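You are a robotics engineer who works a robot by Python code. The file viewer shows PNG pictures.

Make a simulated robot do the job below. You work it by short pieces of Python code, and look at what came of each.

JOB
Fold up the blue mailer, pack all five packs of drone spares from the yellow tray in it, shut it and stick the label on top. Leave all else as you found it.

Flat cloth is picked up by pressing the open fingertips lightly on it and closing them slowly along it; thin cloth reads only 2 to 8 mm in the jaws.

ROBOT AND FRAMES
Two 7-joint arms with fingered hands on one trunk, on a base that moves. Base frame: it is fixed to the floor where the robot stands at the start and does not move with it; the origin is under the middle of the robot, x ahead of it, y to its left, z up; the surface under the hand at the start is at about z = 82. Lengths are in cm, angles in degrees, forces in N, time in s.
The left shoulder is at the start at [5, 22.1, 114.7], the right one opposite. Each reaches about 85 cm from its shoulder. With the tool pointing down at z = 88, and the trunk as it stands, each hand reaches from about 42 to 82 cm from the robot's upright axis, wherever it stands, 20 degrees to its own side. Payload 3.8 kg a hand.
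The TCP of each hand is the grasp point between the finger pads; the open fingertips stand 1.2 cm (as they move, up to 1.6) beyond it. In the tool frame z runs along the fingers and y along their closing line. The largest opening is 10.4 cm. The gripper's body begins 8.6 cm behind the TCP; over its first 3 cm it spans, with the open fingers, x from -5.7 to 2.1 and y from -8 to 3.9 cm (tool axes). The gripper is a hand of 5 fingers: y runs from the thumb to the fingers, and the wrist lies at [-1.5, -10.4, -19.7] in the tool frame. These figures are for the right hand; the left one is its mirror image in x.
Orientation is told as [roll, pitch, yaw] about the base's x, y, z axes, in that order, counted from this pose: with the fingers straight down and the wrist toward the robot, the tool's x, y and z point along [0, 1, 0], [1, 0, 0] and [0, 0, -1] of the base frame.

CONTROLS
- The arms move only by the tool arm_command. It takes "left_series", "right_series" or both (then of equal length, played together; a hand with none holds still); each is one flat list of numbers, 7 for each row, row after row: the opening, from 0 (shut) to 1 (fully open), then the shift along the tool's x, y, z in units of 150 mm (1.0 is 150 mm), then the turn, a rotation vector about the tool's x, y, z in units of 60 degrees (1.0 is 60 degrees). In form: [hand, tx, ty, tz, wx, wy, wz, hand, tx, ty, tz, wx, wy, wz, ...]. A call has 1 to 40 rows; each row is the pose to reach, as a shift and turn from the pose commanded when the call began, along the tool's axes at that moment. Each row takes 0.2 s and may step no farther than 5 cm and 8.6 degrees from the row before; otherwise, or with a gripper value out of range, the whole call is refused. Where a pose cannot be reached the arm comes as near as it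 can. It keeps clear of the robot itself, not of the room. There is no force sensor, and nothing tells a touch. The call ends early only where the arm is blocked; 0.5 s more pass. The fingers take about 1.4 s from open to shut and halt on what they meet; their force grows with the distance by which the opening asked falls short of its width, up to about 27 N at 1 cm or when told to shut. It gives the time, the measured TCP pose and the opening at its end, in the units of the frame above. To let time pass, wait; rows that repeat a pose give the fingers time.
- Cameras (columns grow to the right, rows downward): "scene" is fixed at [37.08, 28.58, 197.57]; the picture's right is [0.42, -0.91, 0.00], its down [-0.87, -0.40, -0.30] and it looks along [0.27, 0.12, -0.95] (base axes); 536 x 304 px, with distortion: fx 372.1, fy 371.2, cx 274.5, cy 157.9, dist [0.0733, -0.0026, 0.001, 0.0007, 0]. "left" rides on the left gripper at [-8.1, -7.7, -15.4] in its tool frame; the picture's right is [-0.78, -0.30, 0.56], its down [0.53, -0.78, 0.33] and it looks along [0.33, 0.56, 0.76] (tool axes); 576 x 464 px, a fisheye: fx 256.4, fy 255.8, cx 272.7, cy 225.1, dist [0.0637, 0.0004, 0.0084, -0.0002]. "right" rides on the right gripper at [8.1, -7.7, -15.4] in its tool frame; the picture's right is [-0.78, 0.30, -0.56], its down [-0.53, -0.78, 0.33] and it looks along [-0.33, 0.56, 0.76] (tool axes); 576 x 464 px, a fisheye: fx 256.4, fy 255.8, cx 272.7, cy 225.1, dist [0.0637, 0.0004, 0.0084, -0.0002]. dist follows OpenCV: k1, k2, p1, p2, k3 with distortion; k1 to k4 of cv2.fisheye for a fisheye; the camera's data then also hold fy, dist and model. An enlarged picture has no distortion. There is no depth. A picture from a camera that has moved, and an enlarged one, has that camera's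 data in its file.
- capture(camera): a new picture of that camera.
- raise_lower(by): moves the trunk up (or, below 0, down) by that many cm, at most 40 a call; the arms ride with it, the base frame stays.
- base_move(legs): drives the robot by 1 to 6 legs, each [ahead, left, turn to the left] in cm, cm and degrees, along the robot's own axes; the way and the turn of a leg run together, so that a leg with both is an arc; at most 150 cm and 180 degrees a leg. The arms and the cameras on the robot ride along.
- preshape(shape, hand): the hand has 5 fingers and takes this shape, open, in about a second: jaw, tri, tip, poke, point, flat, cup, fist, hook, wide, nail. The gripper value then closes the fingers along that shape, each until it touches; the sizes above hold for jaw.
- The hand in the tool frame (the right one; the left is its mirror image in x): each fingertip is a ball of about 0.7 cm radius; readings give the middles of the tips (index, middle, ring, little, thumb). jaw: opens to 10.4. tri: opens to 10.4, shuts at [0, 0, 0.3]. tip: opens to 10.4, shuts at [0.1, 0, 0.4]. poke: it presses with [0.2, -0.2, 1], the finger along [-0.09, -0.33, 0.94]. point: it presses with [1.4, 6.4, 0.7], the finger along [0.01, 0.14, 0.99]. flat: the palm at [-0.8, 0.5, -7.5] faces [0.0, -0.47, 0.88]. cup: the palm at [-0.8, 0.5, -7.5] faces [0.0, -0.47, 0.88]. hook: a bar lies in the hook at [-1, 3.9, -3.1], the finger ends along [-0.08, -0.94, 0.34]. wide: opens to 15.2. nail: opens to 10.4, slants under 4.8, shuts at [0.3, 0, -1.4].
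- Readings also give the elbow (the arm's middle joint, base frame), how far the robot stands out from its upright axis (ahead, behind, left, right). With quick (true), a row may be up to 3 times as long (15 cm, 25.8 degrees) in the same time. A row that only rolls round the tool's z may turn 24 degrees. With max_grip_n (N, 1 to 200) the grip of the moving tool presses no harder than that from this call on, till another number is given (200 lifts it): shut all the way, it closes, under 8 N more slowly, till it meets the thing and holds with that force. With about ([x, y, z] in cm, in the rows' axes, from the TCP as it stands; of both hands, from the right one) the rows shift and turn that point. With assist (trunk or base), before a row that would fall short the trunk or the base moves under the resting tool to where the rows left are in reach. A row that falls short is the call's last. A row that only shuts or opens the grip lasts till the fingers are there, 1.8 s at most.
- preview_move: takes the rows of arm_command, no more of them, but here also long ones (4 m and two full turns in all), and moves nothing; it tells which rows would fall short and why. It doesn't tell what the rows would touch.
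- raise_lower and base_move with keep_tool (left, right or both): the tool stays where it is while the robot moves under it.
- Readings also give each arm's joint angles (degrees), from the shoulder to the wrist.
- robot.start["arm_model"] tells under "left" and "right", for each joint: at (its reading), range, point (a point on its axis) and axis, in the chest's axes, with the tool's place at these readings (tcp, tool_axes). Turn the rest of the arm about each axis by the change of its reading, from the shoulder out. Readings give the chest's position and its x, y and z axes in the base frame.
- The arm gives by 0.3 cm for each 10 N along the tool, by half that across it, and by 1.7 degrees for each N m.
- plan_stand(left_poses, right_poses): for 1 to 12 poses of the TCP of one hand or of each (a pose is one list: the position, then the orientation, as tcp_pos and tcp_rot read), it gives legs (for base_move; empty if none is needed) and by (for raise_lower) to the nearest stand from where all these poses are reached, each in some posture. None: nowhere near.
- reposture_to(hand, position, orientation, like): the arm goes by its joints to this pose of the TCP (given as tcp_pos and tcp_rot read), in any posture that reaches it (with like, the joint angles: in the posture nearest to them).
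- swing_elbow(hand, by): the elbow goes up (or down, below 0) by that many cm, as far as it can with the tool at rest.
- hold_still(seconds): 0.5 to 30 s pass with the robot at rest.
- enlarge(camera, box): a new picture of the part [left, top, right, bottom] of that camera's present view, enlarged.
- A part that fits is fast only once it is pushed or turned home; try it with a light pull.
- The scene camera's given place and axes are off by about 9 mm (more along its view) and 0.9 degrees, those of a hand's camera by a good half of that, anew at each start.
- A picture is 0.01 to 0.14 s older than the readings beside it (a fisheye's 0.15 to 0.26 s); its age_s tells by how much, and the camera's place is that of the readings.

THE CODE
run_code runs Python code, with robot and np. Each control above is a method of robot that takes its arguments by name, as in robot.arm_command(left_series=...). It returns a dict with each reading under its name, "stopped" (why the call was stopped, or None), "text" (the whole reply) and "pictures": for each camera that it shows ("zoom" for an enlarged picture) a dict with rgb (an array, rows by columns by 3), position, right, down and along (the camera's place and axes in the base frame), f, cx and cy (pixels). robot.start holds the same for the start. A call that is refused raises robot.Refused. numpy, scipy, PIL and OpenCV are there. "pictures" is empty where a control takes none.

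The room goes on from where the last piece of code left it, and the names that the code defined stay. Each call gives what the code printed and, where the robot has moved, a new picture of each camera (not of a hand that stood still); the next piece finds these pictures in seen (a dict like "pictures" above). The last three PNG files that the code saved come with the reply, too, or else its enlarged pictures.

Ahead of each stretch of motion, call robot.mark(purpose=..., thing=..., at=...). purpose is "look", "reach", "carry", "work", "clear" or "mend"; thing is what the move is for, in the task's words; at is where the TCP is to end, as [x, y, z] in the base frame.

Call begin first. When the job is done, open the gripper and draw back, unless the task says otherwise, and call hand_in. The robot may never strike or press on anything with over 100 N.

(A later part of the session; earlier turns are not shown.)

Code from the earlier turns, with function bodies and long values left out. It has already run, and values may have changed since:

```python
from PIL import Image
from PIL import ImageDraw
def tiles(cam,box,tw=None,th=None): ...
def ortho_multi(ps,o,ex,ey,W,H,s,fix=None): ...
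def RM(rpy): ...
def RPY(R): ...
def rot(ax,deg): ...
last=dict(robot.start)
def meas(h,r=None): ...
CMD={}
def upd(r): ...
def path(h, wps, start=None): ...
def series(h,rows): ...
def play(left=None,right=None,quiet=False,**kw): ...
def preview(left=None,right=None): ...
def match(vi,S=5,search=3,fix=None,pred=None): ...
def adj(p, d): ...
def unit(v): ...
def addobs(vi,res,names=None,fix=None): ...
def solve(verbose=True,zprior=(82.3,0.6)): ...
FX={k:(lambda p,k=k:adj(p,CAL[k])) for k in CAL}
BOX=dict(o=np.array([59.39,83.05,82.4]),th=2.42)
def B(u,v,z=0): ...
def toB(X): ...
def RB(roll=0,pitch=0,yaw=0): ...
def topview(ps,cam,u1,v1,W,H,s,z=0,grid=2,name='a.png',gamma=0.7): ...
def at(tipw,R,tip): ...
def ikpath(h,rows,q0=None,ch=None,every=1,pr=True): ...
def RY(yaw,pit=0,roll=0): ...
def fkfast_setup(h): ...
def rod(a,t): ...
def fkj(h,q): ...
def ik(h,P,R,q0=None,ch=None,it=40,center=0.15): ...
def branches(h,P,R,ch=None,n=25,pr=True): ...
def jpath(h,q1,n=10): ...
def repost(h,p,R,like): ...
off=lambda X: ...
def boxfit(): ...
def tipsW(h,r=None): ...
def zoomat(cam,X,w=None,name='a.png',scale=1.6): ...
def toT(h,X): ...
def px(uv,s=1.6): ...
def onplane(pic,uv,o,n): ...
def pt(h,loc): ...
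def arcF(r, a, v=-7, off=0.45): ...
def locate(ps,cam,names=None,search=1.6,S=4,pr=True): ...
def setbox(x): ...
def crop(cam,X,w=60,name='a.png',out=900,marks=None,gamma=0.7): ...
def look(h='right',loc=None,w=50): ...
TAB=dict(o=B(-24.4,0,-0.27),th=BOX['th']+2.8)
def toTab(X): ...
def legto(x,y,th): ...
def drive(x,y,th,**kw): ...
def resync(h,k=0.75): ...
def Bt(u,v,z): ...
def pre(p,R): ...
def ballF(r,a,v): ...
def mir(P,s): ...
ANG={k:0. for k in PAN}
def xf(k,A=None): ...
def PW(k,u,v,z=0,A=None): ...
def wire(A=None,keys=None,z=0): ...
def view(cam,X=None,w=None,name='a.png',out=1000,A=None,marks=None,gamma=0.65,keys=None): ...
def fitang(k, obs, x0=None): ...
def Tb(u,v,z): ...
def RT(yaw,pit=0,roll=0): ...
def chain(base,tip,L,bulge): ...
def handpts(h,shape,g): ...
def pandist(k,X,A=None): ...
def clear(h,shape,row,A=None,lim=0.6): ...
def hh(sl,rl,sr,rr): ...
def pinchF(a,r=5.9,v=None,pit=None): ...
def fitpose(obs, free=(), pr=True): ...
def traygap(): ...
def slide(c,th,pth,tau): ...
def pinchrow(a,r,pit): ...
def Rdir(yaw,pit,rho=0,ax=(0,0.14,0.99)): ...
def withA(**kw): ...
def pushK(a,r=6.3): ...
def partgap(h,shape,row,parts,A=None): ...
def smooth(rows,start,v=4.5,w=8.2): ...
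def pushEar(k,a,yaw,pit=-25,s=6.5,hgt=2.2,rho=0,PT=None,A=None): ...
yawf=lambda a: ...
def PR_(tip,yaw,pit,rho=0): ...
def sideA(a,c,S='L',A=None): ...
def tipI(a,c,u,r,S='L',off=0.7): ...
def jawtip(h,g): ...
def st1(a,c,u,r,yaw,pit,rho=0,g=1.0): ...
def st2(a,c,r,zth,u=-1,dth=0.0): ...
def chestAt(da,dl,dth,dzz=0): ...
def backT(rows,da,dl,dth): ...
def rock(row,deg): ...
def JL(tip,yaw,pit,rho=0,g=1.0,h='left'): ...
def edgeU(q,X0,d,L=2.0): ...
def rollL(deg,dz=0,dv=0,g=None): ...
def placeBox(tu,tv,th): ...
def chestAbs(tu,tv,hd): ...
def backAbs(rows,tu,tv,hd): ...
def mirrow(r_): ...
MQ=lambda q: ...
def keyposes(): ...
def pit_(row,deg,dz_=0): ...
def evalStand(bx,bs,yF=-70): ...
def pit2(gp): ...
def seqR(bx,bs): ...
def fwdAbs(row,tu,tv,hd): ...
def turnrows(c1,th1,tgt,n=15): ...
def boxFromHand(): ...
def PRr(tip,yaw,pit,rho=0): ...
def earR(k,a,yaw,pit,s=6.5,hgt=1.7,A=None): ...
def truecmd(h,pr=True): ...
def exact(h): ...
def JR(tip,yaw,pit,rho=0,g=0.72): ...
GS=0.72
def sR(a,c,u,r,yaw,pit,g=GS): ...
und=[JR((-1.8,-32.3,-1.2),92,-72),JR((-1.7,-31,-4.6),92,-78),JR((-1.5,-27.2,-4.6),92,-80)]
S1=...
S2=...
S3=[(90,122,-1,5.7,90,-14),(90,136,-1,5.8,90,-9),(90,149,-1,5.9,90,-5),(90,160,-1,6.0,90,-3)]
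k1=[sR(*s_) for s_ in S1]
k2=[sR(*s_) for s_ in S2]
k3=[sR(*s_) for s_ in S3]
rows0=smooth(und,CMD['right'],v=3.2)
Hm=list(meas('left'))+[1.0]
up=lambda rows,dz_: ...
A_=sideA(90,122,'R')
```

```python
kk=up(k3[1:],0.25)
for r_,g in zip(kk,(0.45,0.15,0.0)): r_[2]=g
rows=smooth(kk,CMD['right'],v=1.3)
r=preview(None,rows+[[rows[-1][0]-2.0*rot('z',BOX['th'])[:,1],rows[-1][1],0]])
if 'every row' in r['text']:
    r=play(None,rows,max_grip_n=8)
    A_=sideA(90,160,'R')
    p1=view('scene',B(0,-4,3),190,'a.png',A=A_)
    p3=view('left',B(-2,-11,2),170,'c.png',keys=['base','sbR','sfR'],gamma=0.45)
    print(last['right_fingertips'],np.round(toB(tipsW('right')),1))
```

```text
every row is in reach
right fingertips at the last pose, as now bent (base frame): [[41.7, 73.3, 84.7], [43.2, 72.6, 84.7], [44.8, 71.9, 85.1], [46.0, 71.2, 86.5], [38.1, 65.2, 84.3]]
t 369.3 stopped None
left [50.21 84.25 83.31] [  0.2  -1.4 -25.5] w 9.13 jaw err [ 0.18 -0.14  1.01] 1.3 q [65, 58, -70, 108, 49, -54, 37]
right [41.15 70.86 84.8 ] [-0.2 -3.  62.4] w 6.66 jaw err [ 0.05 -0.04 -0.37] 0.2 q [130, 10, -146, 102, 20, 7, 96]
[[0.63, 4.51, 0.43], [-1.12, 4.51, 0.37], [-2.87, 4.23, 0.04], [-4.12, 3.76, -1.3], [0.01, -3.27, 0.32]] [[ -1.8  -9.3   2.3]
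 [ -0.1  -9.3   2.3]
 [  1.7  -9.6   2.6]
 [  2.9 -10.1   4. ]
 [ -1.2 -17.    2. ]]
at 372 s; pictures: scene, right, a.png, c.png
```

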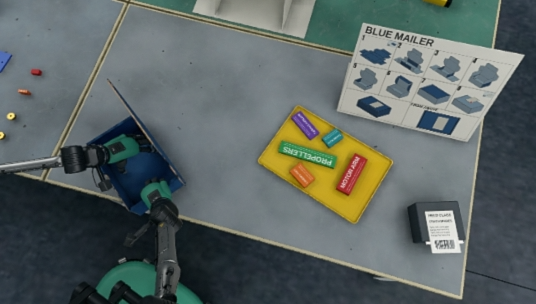

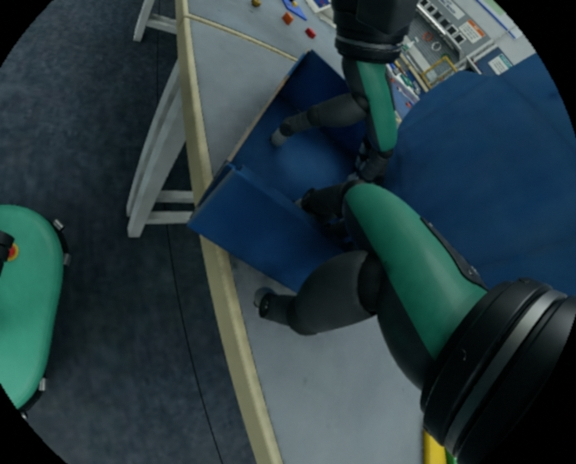

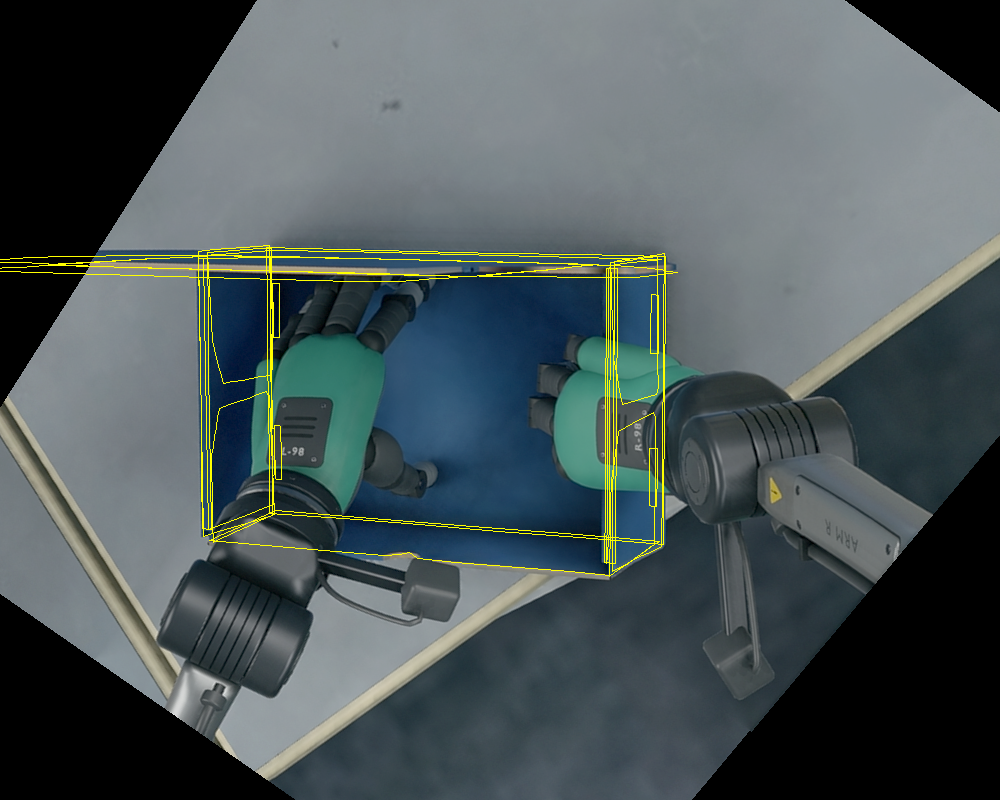

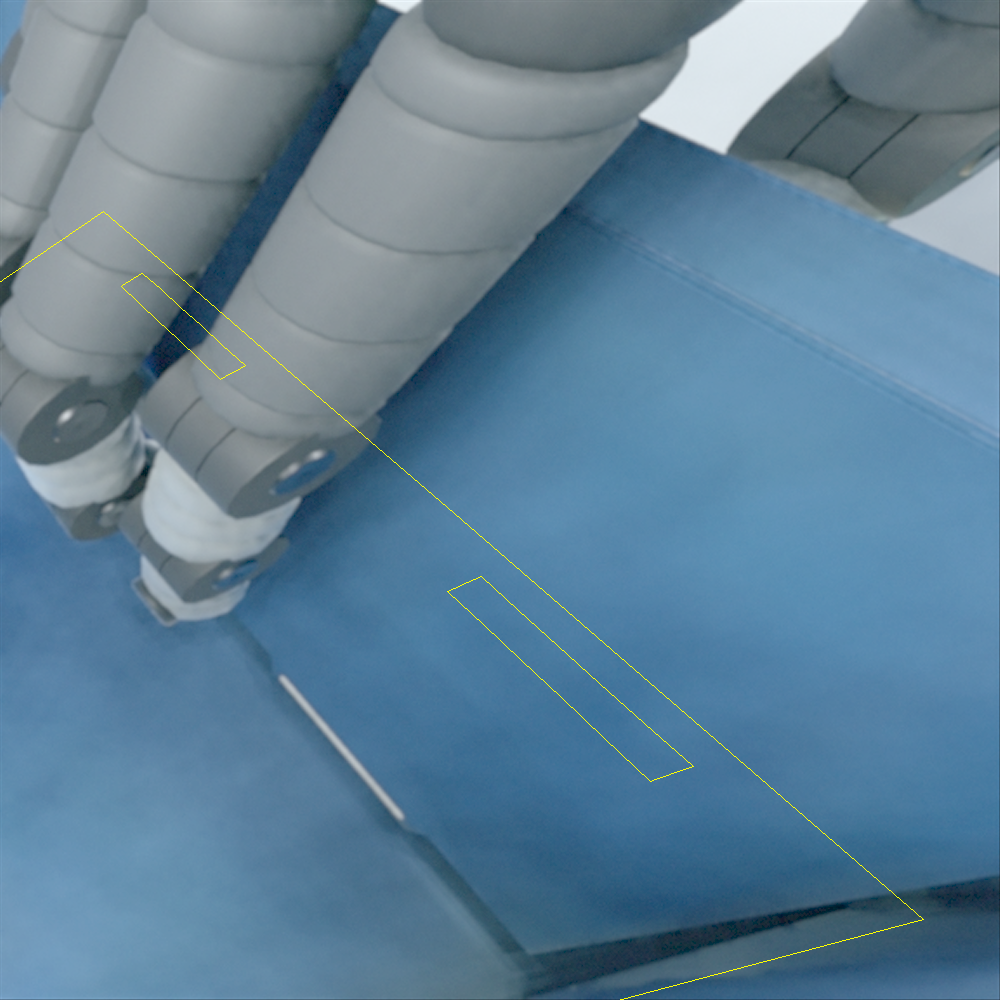

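```python
r_=upd(robot.capture(camera='left')); print(last['right_fingertips'])
vv=rot('z',BOX['th'])[:,1]; c=list(CMD['right']); h=CMD['left']
rows=[[c[0]-dv*vv+[0,0,dz_],c[1],0.0] for dv,dz_ in ((0,0.05),(0.1,0.15),(0.3,0.3),(0.55,0.45),(0.8,0.55),(1.0,0.6),(1.1,0.6),(1.1,0.6))]
r=play([[h[0]-[0,0,0.2],h[1],h[2]]],rows,max_grip_n=200)
p3=view('left',B(-2,-11,2),170,'c.png',keys=['base','sbR','sfR'],gamma=0.45)
p1=view('scene',B(0,-4,3),190,'a.png',A=sideA(90,175,'R'))
print(last['right_fingertips'],np.round(toB(tipsW('right')),1))
```

```text
[[0.63, 4.51, 0.43], [-1.12, 4.51, 0.37], [-2.87, 4.23, 0.04], [-4.12, 3.76, -1.3], [0.01, -3.27, 0.32]]
t 376.1 stopped None
left [50.19 83.99 83.26] [ -0.1  -1.6 -25.7] w 9.17 jaw err [ 0.16 -0.4   1.16] 1.5 q [65, 58, -70, 108, 49, -54, 38]
right [40.63 70.16 85.05] [ 0.  -2.1 62.8] w 3.19 jaw err [ 0.04  0.23 -0.72] 1.0 q [131, 10, -148, 102, 20, 8, 96]
[[0.52, 3.97, 0.55], [-1.14, 3.9, 0.39], [-2.87, 3.92, 0.0], [-4.3, 4.23, -1.21], [0.1, 0.86, -0.04]] [[ -1.9 -10.7   2.3]
 [ -0.2 -10.7   2.5]
 [  1.5 -10.7   2.8]
 [  2.9 -10.4   4.1]
 [ -1.4 -13.8   2.8]]
at 378 s; pictures: scene, right, left, c.png, a.png
```

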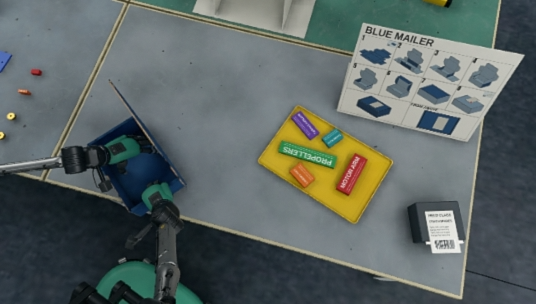

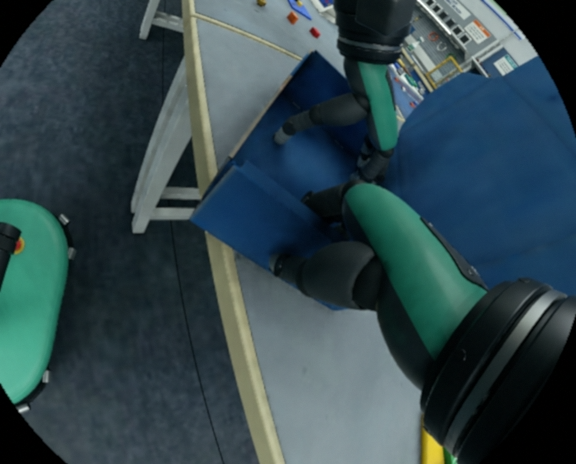

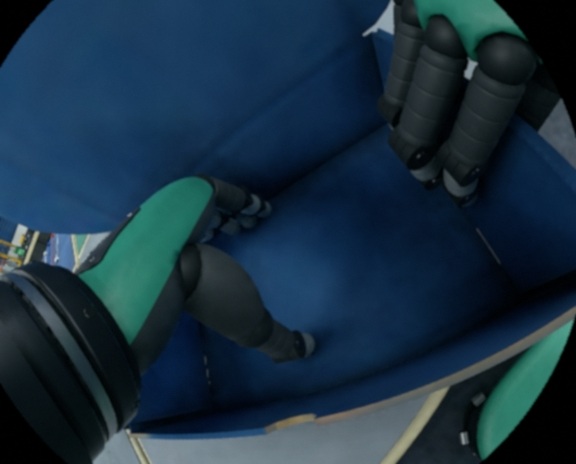

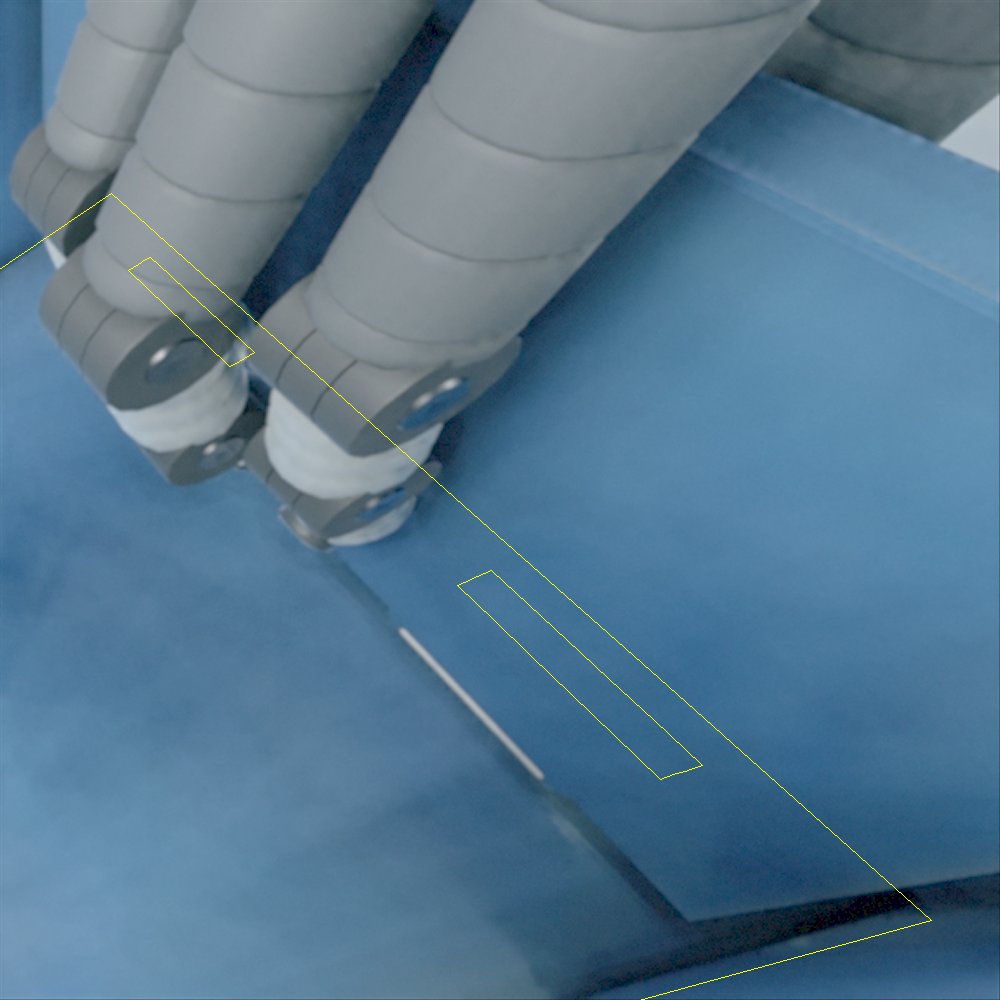

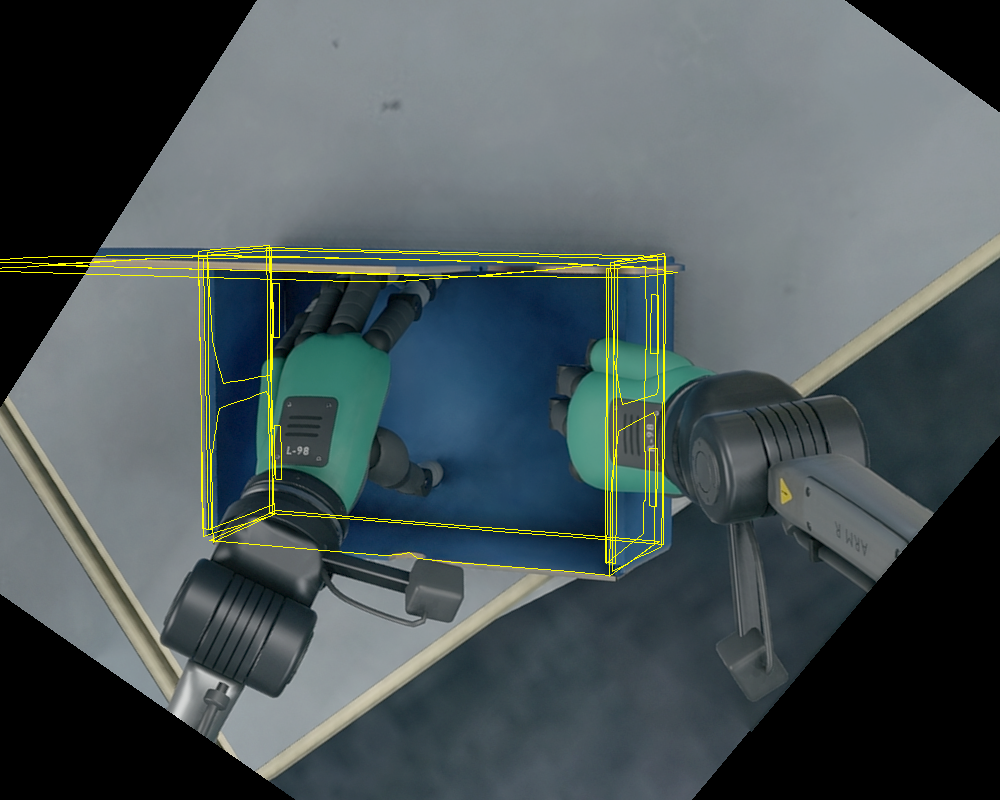

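```python
c=list(CMD['right'])
rows=[[c[0]-dv*vv+[0,0,dz_],c[1],0.0] for dv,dz_ in ((0.05,0.05),(0.1,0.1),(0.2,0.1),(0.3,0.1),(0.4,0.1),(0.5,0.1),(0.5,0.1),(0.5,0.1))]
r=play([CMD['left']],rows)
p3=view('left',B(-2,-11,2),170,'c.png',keys=['base','sbR','sfR'],gamma=0.45)
print(last['right_fingertips'],np.round(toB(tipsW('right')),1))
```

```text
t 381.9 stopped None
left [50.14 83.83 83.34] [ -0.2  -1.4 -25.8] w 9.12 jaw err [ 0.11 -0.56  1.24] 1.4 q [65, 58, -70, 108, 49, -54, 37]
right [40.61 69.66 85.16] [-0.1 -2.  63.2] w 1.86 jaw err [ 0.25  0.17 -0.71] 1.3 q [132, 10, -148, 103, 20, 9, 96]
[[0.61, 3.38, 0.41], [-1.08, 3.44, 0.37], [-2.84, 3.33, -0.02], [-4.21, 4.26, -1.28], [0.12, 1.19, -0.01]] [[ -1.8 -11.7   2.5]
 [ -0.1 -11.6   2.6]
 [  1.7 -11.7   3. ]
 [  3.  -10.8   4.2]
 [ -1.2 -13.9   2.9]]
at 382 s; pictures: scene, right, c.png
```

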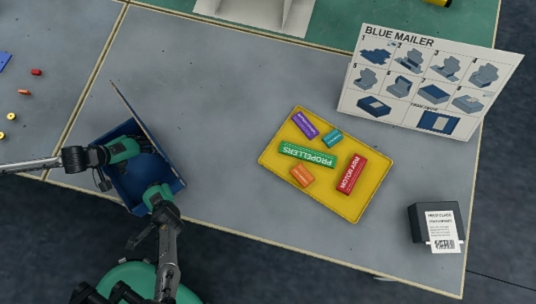

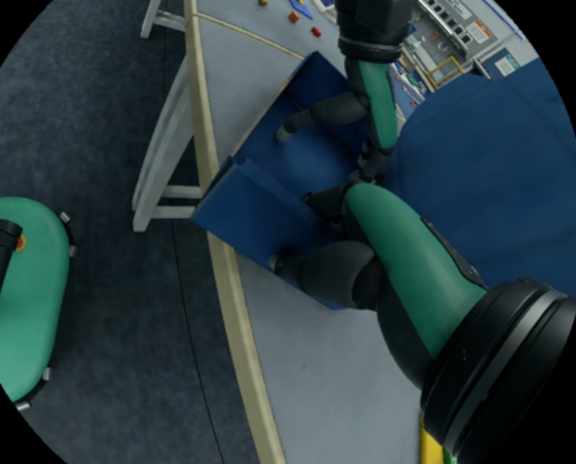

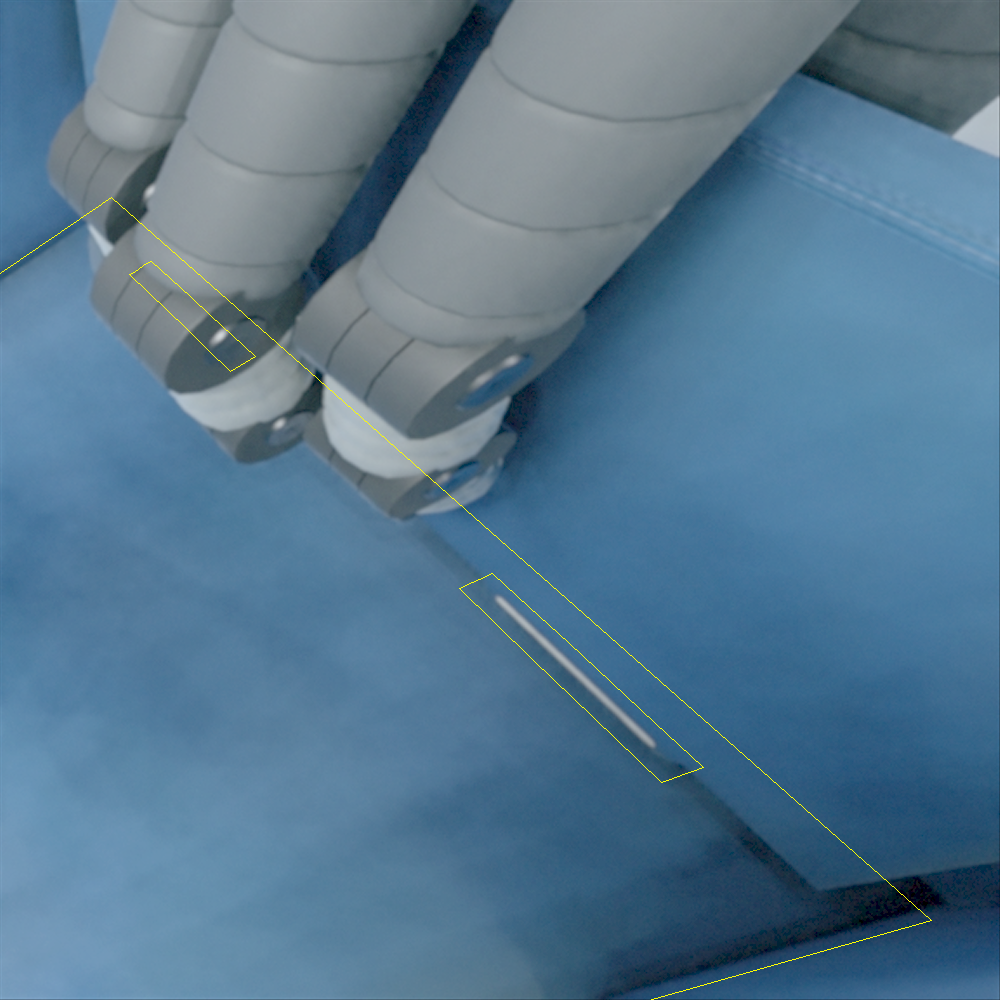

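```python
c=list(CMD['right'])
rows=[[c[0]-dv*vv,c[1],0.0] for dv in (0.15,0.3,0.4,0.4,0.4)]
r=play([CMD['left']],rows)
p3=view('left',B(-3.5,-12,1),110,'c.png',keys=[],gamma=0.45)
print(last['right_fingertips'],np.round(toB(tipsW('right')),1))
```

```text
t 385.6 stopped None
left [50.24 84.01 83.3 ] [ -0.3  -1.7 -25.9] w 9.17 jaw err [ 0.21 -0.38  1.2 ] 1.7 q [65, 58, -70, 108, 49, -54, 37]
right [40.31 69.35 85.2 ] [ 0.  -2.1 63.2] w 1.61 jaw err [ 0.14  0.22 -0.67] 1.2 q [131, 12, -147, 104, 12, 8, 102]
[[0.59, 3.15, 0.41], [-1.0, 3.25, 0.41], [-2.82, 3.05, 0.0], [-4.19, 4.07, -1.26], [0.06, 1.24, -0.09]] [[ -1.9 -12.4   2.6]
 [ -0.3 -12.3   2.6]
 [  1.5 -12.4   3. ]
 [  2.9 -11.4   4.3]
 [ -1.3 -14.3   3. ]]
at 386 s; pictures: scene, right, c.png
```

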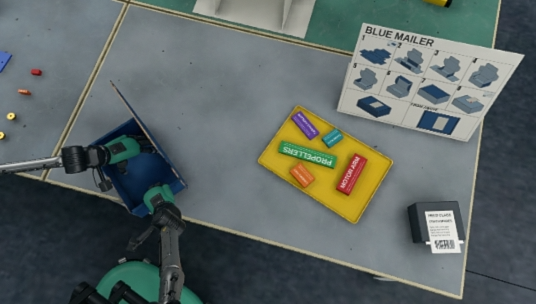

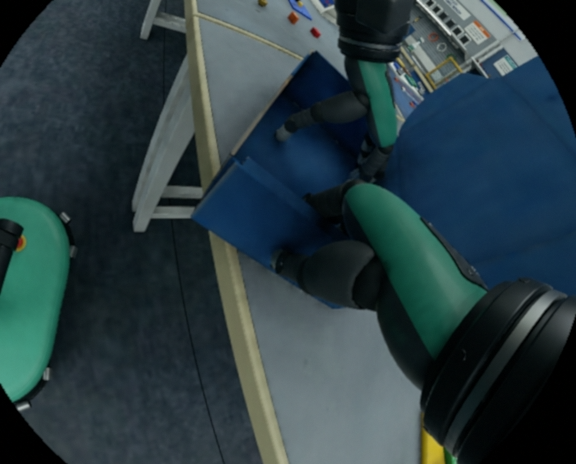

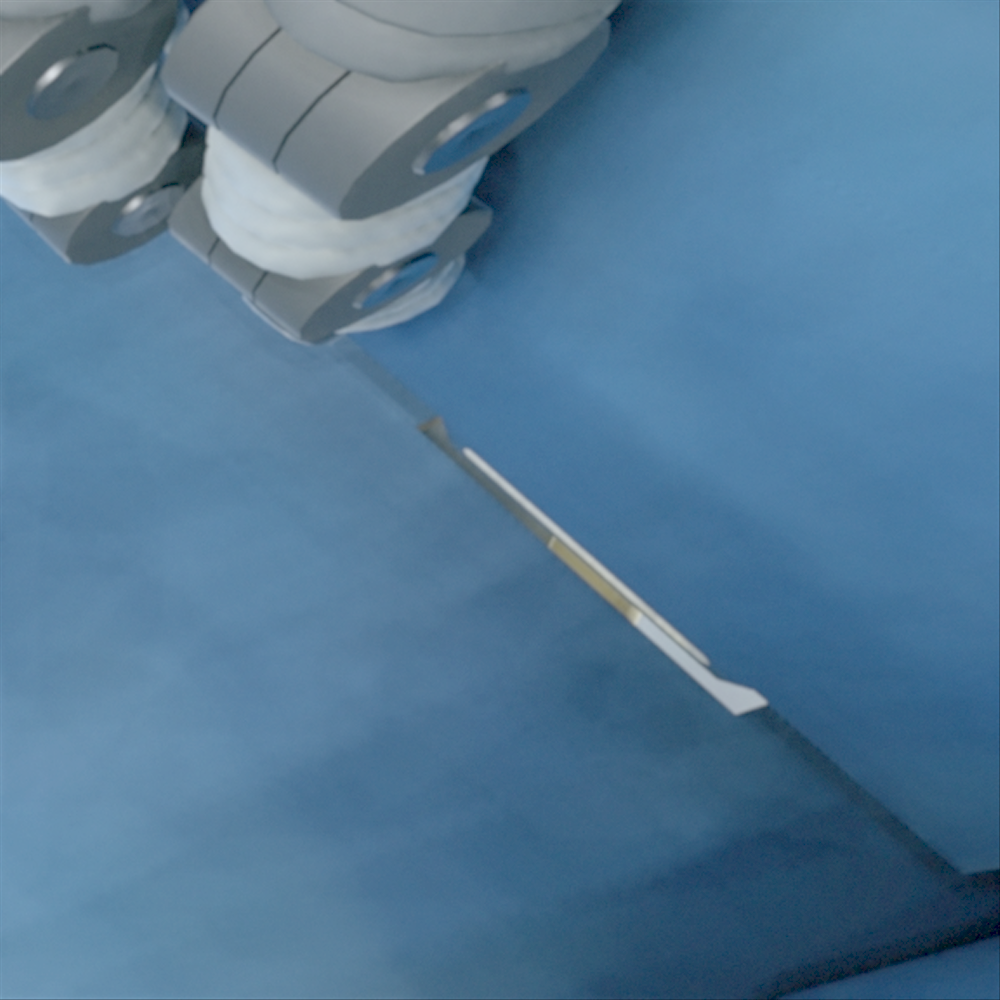

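```python
ANG.update(SR=89.5,PR=90,IR=90.5,eFR=90,eKR=90,SL=89.5,PL=90,IL=90.5)
setbox([0,-0.75,0])
axu=rot('z',BOX['th'])[:,0]; vv=rot('z',BOX['th'])[:,1]; tw=tipsW('right'); pv=(tw[4]+tw[:2].mean(0))/2; c=list(CMD['right']); c1_=[c[0]+0.25*vv-[0,0,0.8],c[1],0.0]
print(RPY(pit_(c1_,-8)[1]))
Rrows=[[c[0]+0.2*vv-[0,0,0.45],c[1],0],c1_,pit_(c1_,-4),pit_(c1_,-8),pit_(c1_,-8)]
def RelP(a,l,z):
    x0,y0,t0=last['robot x, y, heading']; return np.array([x0,y0,0])+rot('z',t0)@[a,l,z]
def RelR(yaw,pit=0,roll=0): return rot('z',last['robot x, y, heading'][2]+yaw)@RM([roll,pit,0])
h=CMD['left']; hb=toB(h[0]); print(np.round(hb,1))
wp=[(B(hb[0]-0.5,hb[1],2.5),None,0.85,1.5),(B(-1,hb[1]+0.5,7),None,0.7,3),(B(-2.5,hb[1]+2,11.5),None,0.6),(RelP(41,31,98),RelR(-20,-5),0.6,4.3)]
Lrows=[h]*4+path('left',wp)
print([clear('left','jaw',r_,None,0.5) for r_ in Lrows[6:]],np.round(toB(Lrows[-1][0]),1))
r=preview(Lrows,Rrows)
```

```text
[ 0.    5.   62.38]
[ 0.4  3.1 -0.2]
['', '', '', '', '', '', '', ''] [-16.4   9.9  15.7]
every row is in reach
left fingertips at the last pose, as now bent (base frame): [[43.2, 95.0, 98.2], [44.0, 96.5, 98.1], [44.8, 97.9, 98.5], [45.1, 99.5, 100.3], [33.4, 100.9, 97.4]]
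right fingertips at the last pose, as now bent (base frame): [[41.1, 72.3, 84.4], [42.6, 71.5, 84.5], [44.1, 70.8, 84.9], [46.1, 71.4, 86.0], [40.7, 70.4, 85.1]]
at 388 s; pictures: scene
```

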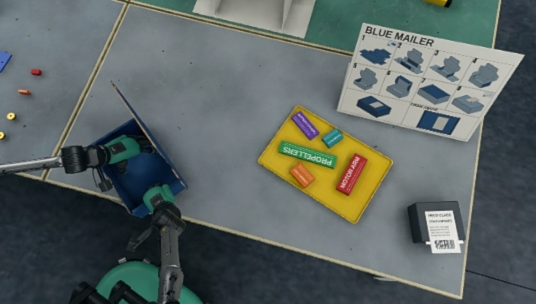

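```python
Rrows=[[c[0]+0.2*vv-[0,0,0.45],c[1],0],c1_]+[c1_]*7+[pit_(c1_,3,0.5),pit_(c1_,5.5,1.1)]
Lrows=[h]*2+path('left',wp)
robot.mark(purpose='clear',thing='blue mailer',at=[float(x) for x in Lrows[-1][0]])
r=play(Lrows,Rrows)
p1=view('scene',B(0,0,3),170,'a.png')
print(last['right_fingertips'],np.round(toB(tipsW('right')),1))
```

```text
t 391.9 stopped None
left [38.36 98.31 98.05] [ -0.1  -5.1 -28. ] w 6.4 jaw err [0.09 0.04 0.05] 0.3 q [71, 107, -60, 136, 88, -46, 14]
right [40.17 69.41 85.68] [ 0.  -8.4 62.1] w 1.55 jaw err [-0.13  0.04 -0.27] 0.3 q [128, 21, -142, 108, 10, 4, 97]
[[0.59, 3.15, 0.41], [-1.18, 2.98, 0.36], [-2.69, 2.95, -0.08], [-4.05, 4.2, -1.28], [0.24, 1.1, -0.07]] [[ -2.  -11.6   3.4]
 [ -0.2 -11.8   3.4]
 [  1.3 -11.9   3.8]
 [  2.7 -10.8   5.2]
 [ -1.6 -13.7   3.6]]
at 392 s; pictures: scene, right, left, a.png
```

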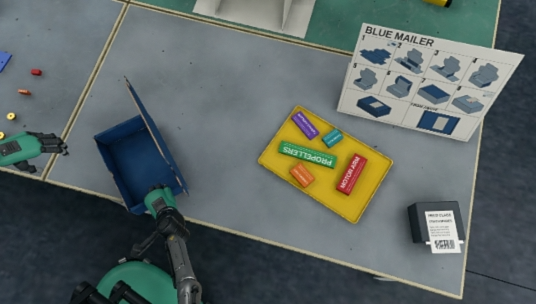

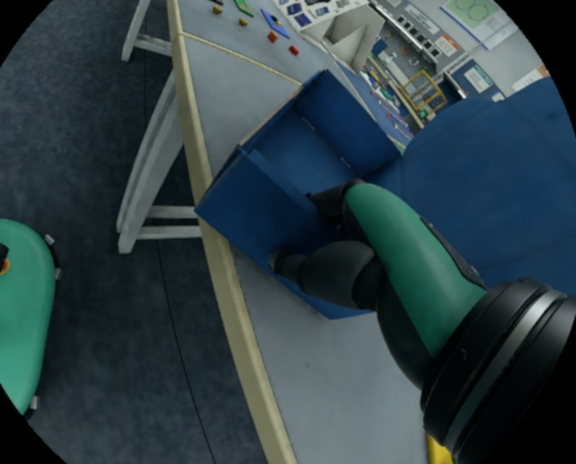

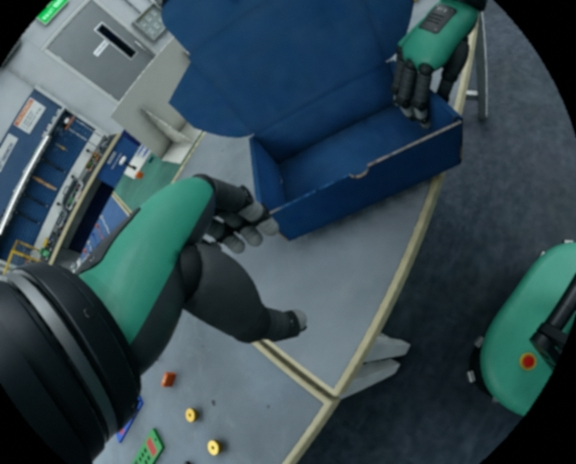

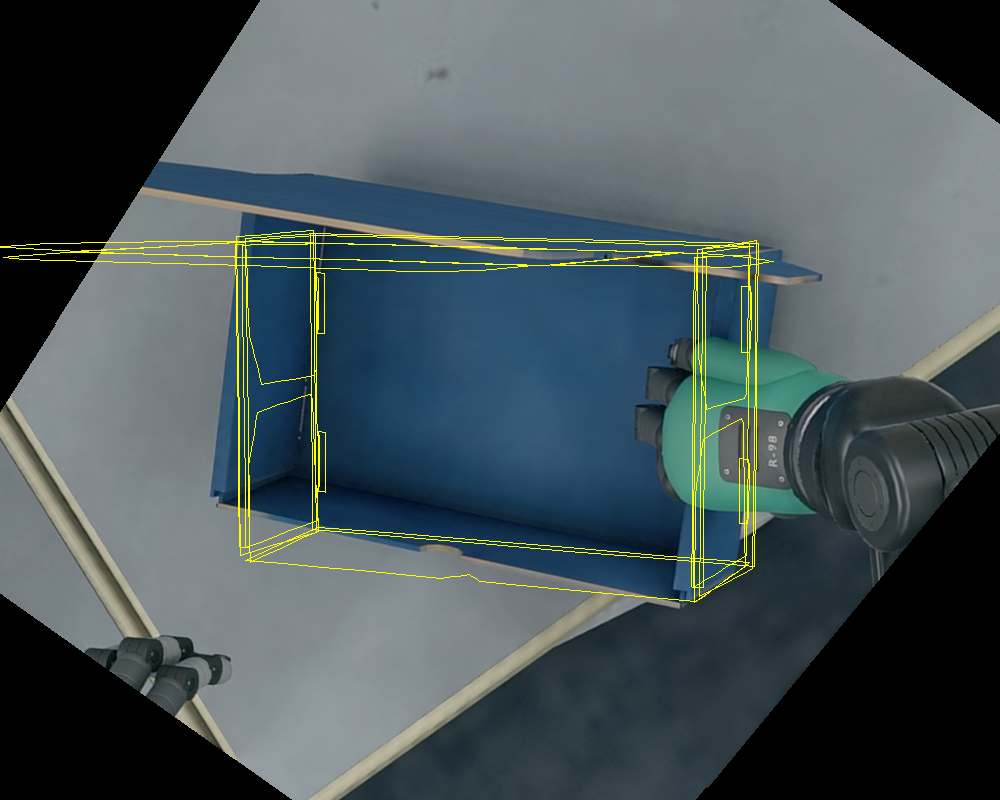

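```python
def tabview(cam,ps,u1,v1,W,H,s,z,name,grid=5,gamma=0.8,marks=None):
    Rz=rot('z',TAB['th']); im=ortho_multi(ps,Tb(u1,v1,z-0.27),-Rz[:,1],-Rz[:,0],W,H,s,FX[cam])
    I=Image.fromarray((255*(im/255.)**gamma).astype(np.uint8)); d=ImageDraw.Draw(I)
    for u in np.arange(np.ceil((u1-H)/grid)*grid,u1,grid):
        d.text((2,(u1-u)*s-5),'%g'%u,fill=(255,0,0))
        for v in np.arange(np.ceil((v1-W)/grid)*grid,v1,grid):
            x,y=(v1-v)*s,(u1-u)*s; d.line([x-2,y,x+2,y],fill=(255,0,0)); d.line([x,y-2,x,y+2],fill=(255,0,0))
    for v in np.arange(np.ceil((v1-W)/grid)*grid,v1,grid): d.text(((v1-v)*s-5,2),'%g'%v,fill=(255,0,0))
    for m in marks or []: d.line([((v1-p[1])*s,(u1-p[0])*s) for p in m],fill=(0,0,0))
    I.save(name); return im
TT=tiles('scene',[250,95,400,230],90,51)
im=tabview('scene',TT,50,-32,46,40,24,3,'a.png')
```

```text
at 392 s; pictures: a.png
```

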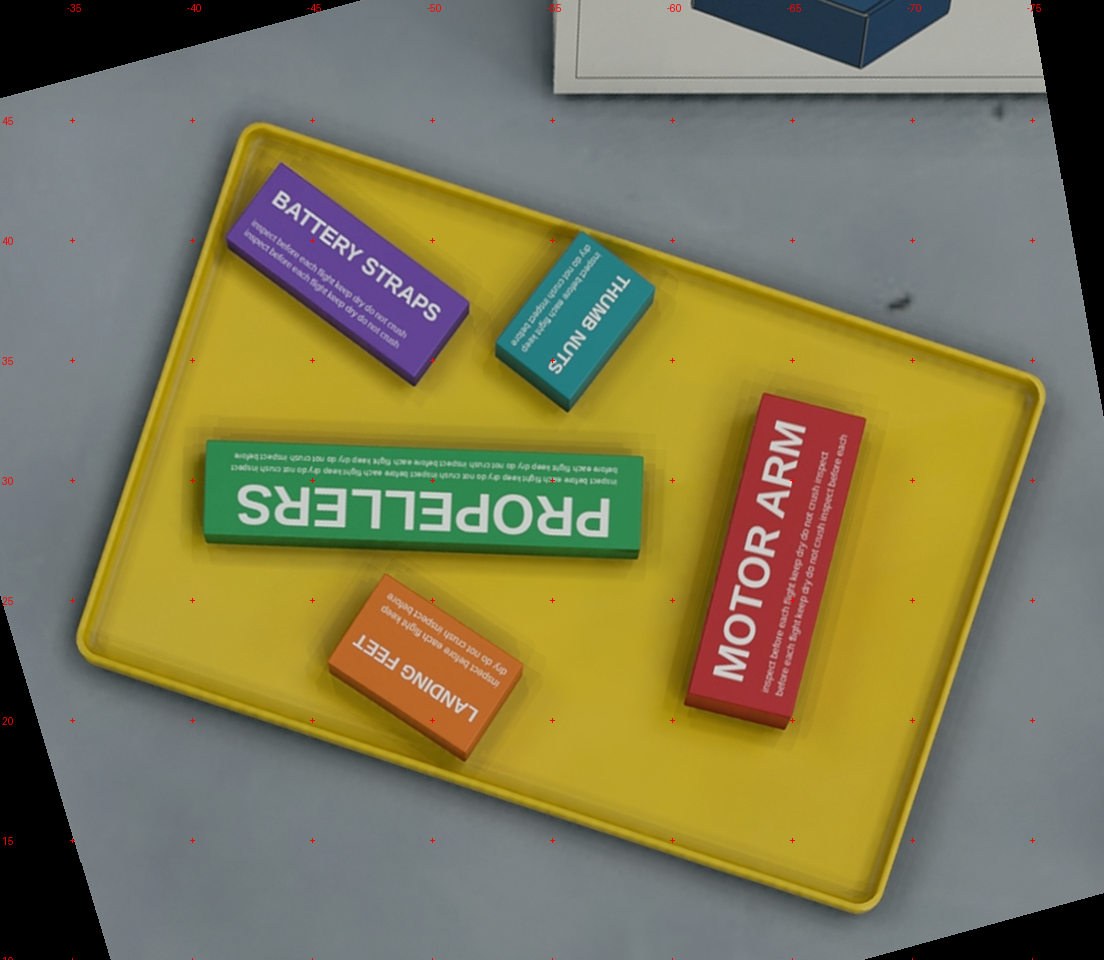

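```python
setbox([1.3,0.0,-6.2]); BOXA=dict(BOX); print(np.round(toTab(BOX['o']),1),BOX['th']-TAB['th'])
BS3=(-33,-28,0); BX3=(16,-12,0)
exact('right'); exact('left')
relp=toB(CMD['right'][0]); relR=rot('z',BOX['th']).T@CMD['right'][1]; tw=tipsW('right'); pvB=toB((tw[4]+tw[:2].mean(0))/2)
o1=fwdAbs([BOXA['o'],np.eye(3),0],*BS3)[0]; th1=BOXA['th']-TAB['th']+(TAB['th']+BS3[2]-last['robot x, y, heading'][2]); c1=toTab(o1); print('after base',np.round(c1,1),round(th1,1))
def setrows(c1,th1,BXt,n=5):
    global axu,pv
    rows=[];g_=[]
    for t in np.linspace(0,1,n+1)[1:]:
        s=np.sin(t*np.pi/2)*0.5+0.5*t
        placeBox(c1[0]+(BXt[0]-c1[0])*s,c1[1]+(BXt[1]-c1[1])*s,th1+(BXt[2]-th1)*s); rows.append([B(*relp),rot('z',BOX['th'])@relR,0.0]); g_.append(round(float(traygap()[0]),1))
    axu=rot('z',BOX['th'])[:,0]; pv=B(*pvB); e=rows[-1]
    rows+=[pit_(e,-4,-0.5),pit_(e,-9,-1.0),pit_(e,-13.5,-1.25)]; print(g_); return rows
rows=setrows(c1,th1,BX3); lp=fwdAbs(CMD['left'],*BS3); print('left',np.round(toB(lp[0]),1),clear('left','jaw',lp,None,4)); BOX.update(BOXA)
print(robot.preview_move(right_series=series('right',backAbs(rows,*BS3)))['text'].split('\n')[0])
ch=chestAbs(*BS3)
for nm,(u,v,y) in dict(purple=(38.7,-46.5,-37),teal=(36.85,-56,52),red=(26.9,-64.25,75),orange=(22.35,-49.7,-33),boxL=(14,-6,0),label=(12,-91,-10)).items():
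    q,e=ik('right',Tb(u,v,1.5),RT(y),np.array([60,40,-65,90,50,-60,0.]),ch,it=80); print(nm,round(e,1),np.round(q).astype(int).tolist())
```

```text
[12.6 -1.4  0.3] -43.37906916891204
right cmd offset [-0.   -0.01 -0.33] 0.01 meas-cmd [-0.12  0.06  0.06] len [1. 1.]
left cmd offset [0.05 0.01 0.04] 0.02 meas-cmd [0.05 0.04 0.01] len [1. 1.]
after base [ 21.3 -12.3   0.3] -26.0
[3.4, 3.2, 3.4, 3.9, 4.4]
left [-8.  15.  15.7] 
every row is in reach
purple 0.0 [75, 15, -61, 50, 24, -77, 69]
teal 0.0 [81, 22, -45, 20, 83, -69, -67]
red 0.0 [71, 44, -50, 44, 99, -84, -83]
orange 0.0 [66, 48, -68, 106, 32, -90, 86]
boxL 0.0 [77, -14, -87, 71, 31, -88, 86]
label 0.0 [47, 97, -62, 81, 107, -31, -11]
at 392 s; pictures: scene
```

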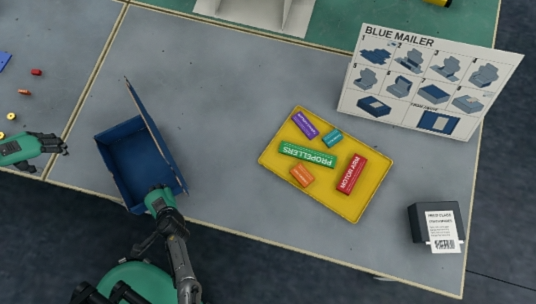

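```python
robot.mark(purpose='carry',thing='blue mailer',at=[float(x) for x in rows[-1][0]])
o2=Tb(BS3[0],BS3[1],0); drive(o2[0],o2[1],TAB['th']+BS3[2]); exact('right'); exact('left')
def boxFromHand(h):
    c=CMD[h]; Rb=c[1]@relR.T; thn=np.degrees(np.arctan2(Rb[1,0],Rb[0,0])); on=c[0]-rot('z',thn)@relp; t=toTab(on); placeBox(t[0],t[1],thn-TAB['th']); print('nominal',np.round(t,1),round(thn-TAB['th'],1))
boxFromHand('right')
p1=view('scene',B(0,0,3),170,'a.png')
```

```text
robot [9.16, 47.43, 9.2]
t 394.3 stopped None
left [44.58 84.57 98.03] [ -0.1  -4.9 -10.8] w 6.4 jaw err [-0.14 -0.04 -0.01] 0.1 q [71, 107, -60, 136, 88, -46, 14]
right [55.02 57.58 85.56] [ 0.1 -8.3 79.2] w 1.53 jaw err [-0.05  0.05 -0.06] 0.3 q [128, 21, -142, 108, 10, 4, 97]
right cmd offset [-0.14  0.1  -0.05] 0.22 meas-cmd [ 0.09 -0.05 -0.01] len [1. 1.]
left cmd offset [-0.13  0.14  0.04] 0.11 meas-cmd [-0.   -0.18 -0.05] len [1. 1.]
nominal [ 21.6 -12.6   0.2] -26.6
at 394 s; pictures: scene, right, left, a.png
```

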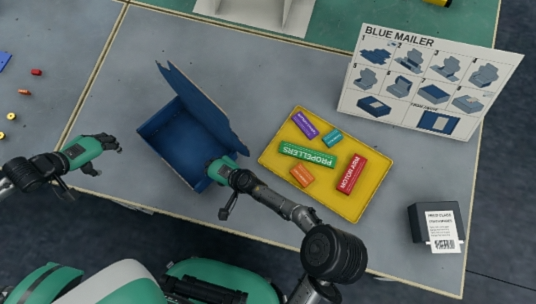

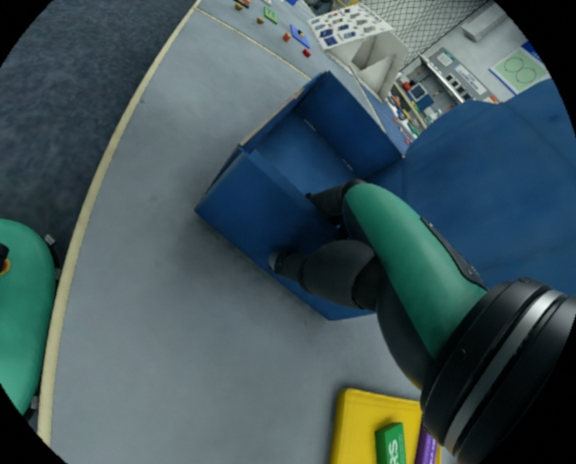

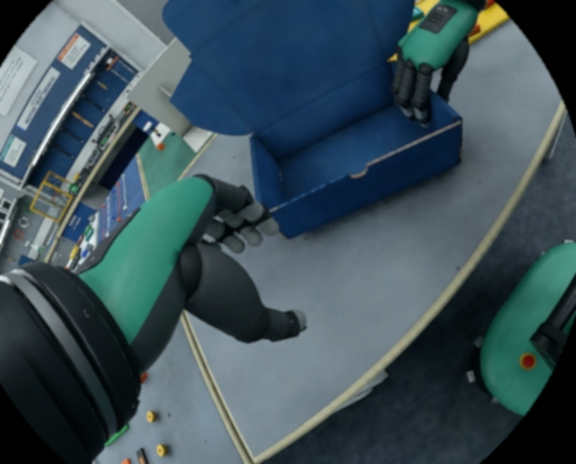

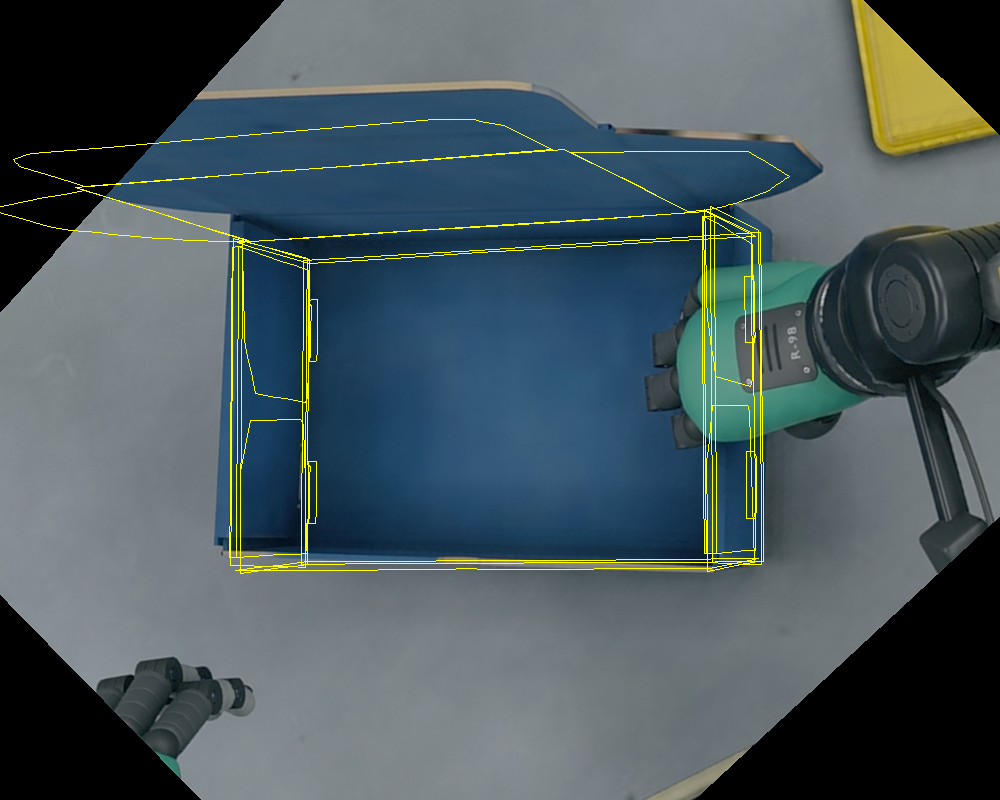

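```python
BOXA=dict(BOX); c1=toTab(BOX['o']); th1=BOX['th']-TAB['th']
rows=setrows(c1,th1,(16,-12,1))
lp=[Tb(5,12,15),RT(-35,-8),0.6]; Lr=path('left',[(lp[0],lp[1],0.6,2.5)])
r=preview(Lr,rows)
if 'every row' in r['text']:
    r=play(Lr,rows+[rows[-1]])
    p1=view('scene',B(0,0,3),170,'a.png'); print(last['right_fingertips'],np.round(toB(tipsW('right')),1))
```

```text
[3.1, 3.0, 3.4, 4.0, 4.6]
every row is in reach
left fingertips at the last pose, as now bent (base frame): [[42.9, 91.0, 97.4], [43.6, 92.5, 97.4], [44.4, 94.0, 97.8], [45.1, 95.4, 99.1], [36.3, 94.8, 96.5]]
right fingertips at the last pose, as now bent (base frame): [[54.9, 59.2, 84.2], [56.6, 59.5, 84.3], [58.1, 59.9, 84.5], [59.1, 61.7, 85.6], [55.8, 57.5, 84.9]]
t 396.5 stopped None
left [39.7  93.15 97.22] [  0.   -8.  -25.5] w 6.41 jaw err [-0.01 -0.04 -0.13] 0.1 q [80, 118, -76, 123, 124, -46, -42]
right [56.28 56.62 85.23] [  1.2   4.3 106.5] w 1.62 jaw err [-0.09  0.15  0.37] 0.7 q [123, 14, -139, 88, -16, 37, 105]
[[0.59, 3.15, 0.41], [-1.07, 2.91, 0.22], [-2.68, 2.67, -0.08], [-4.14, 3.82, -1.08], [0.1, 1.11, -0.09]] [[ -1.9 -11.8   2.2]
 [ -0.2 -11.8   2.4]
 [  1.4 -11.9   2.7]
 [  2.7 -10.5   3.6]
 [ -1.2 -13.7   2.9]]
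at 396 s; pictures: scene, right, left, a.png
```

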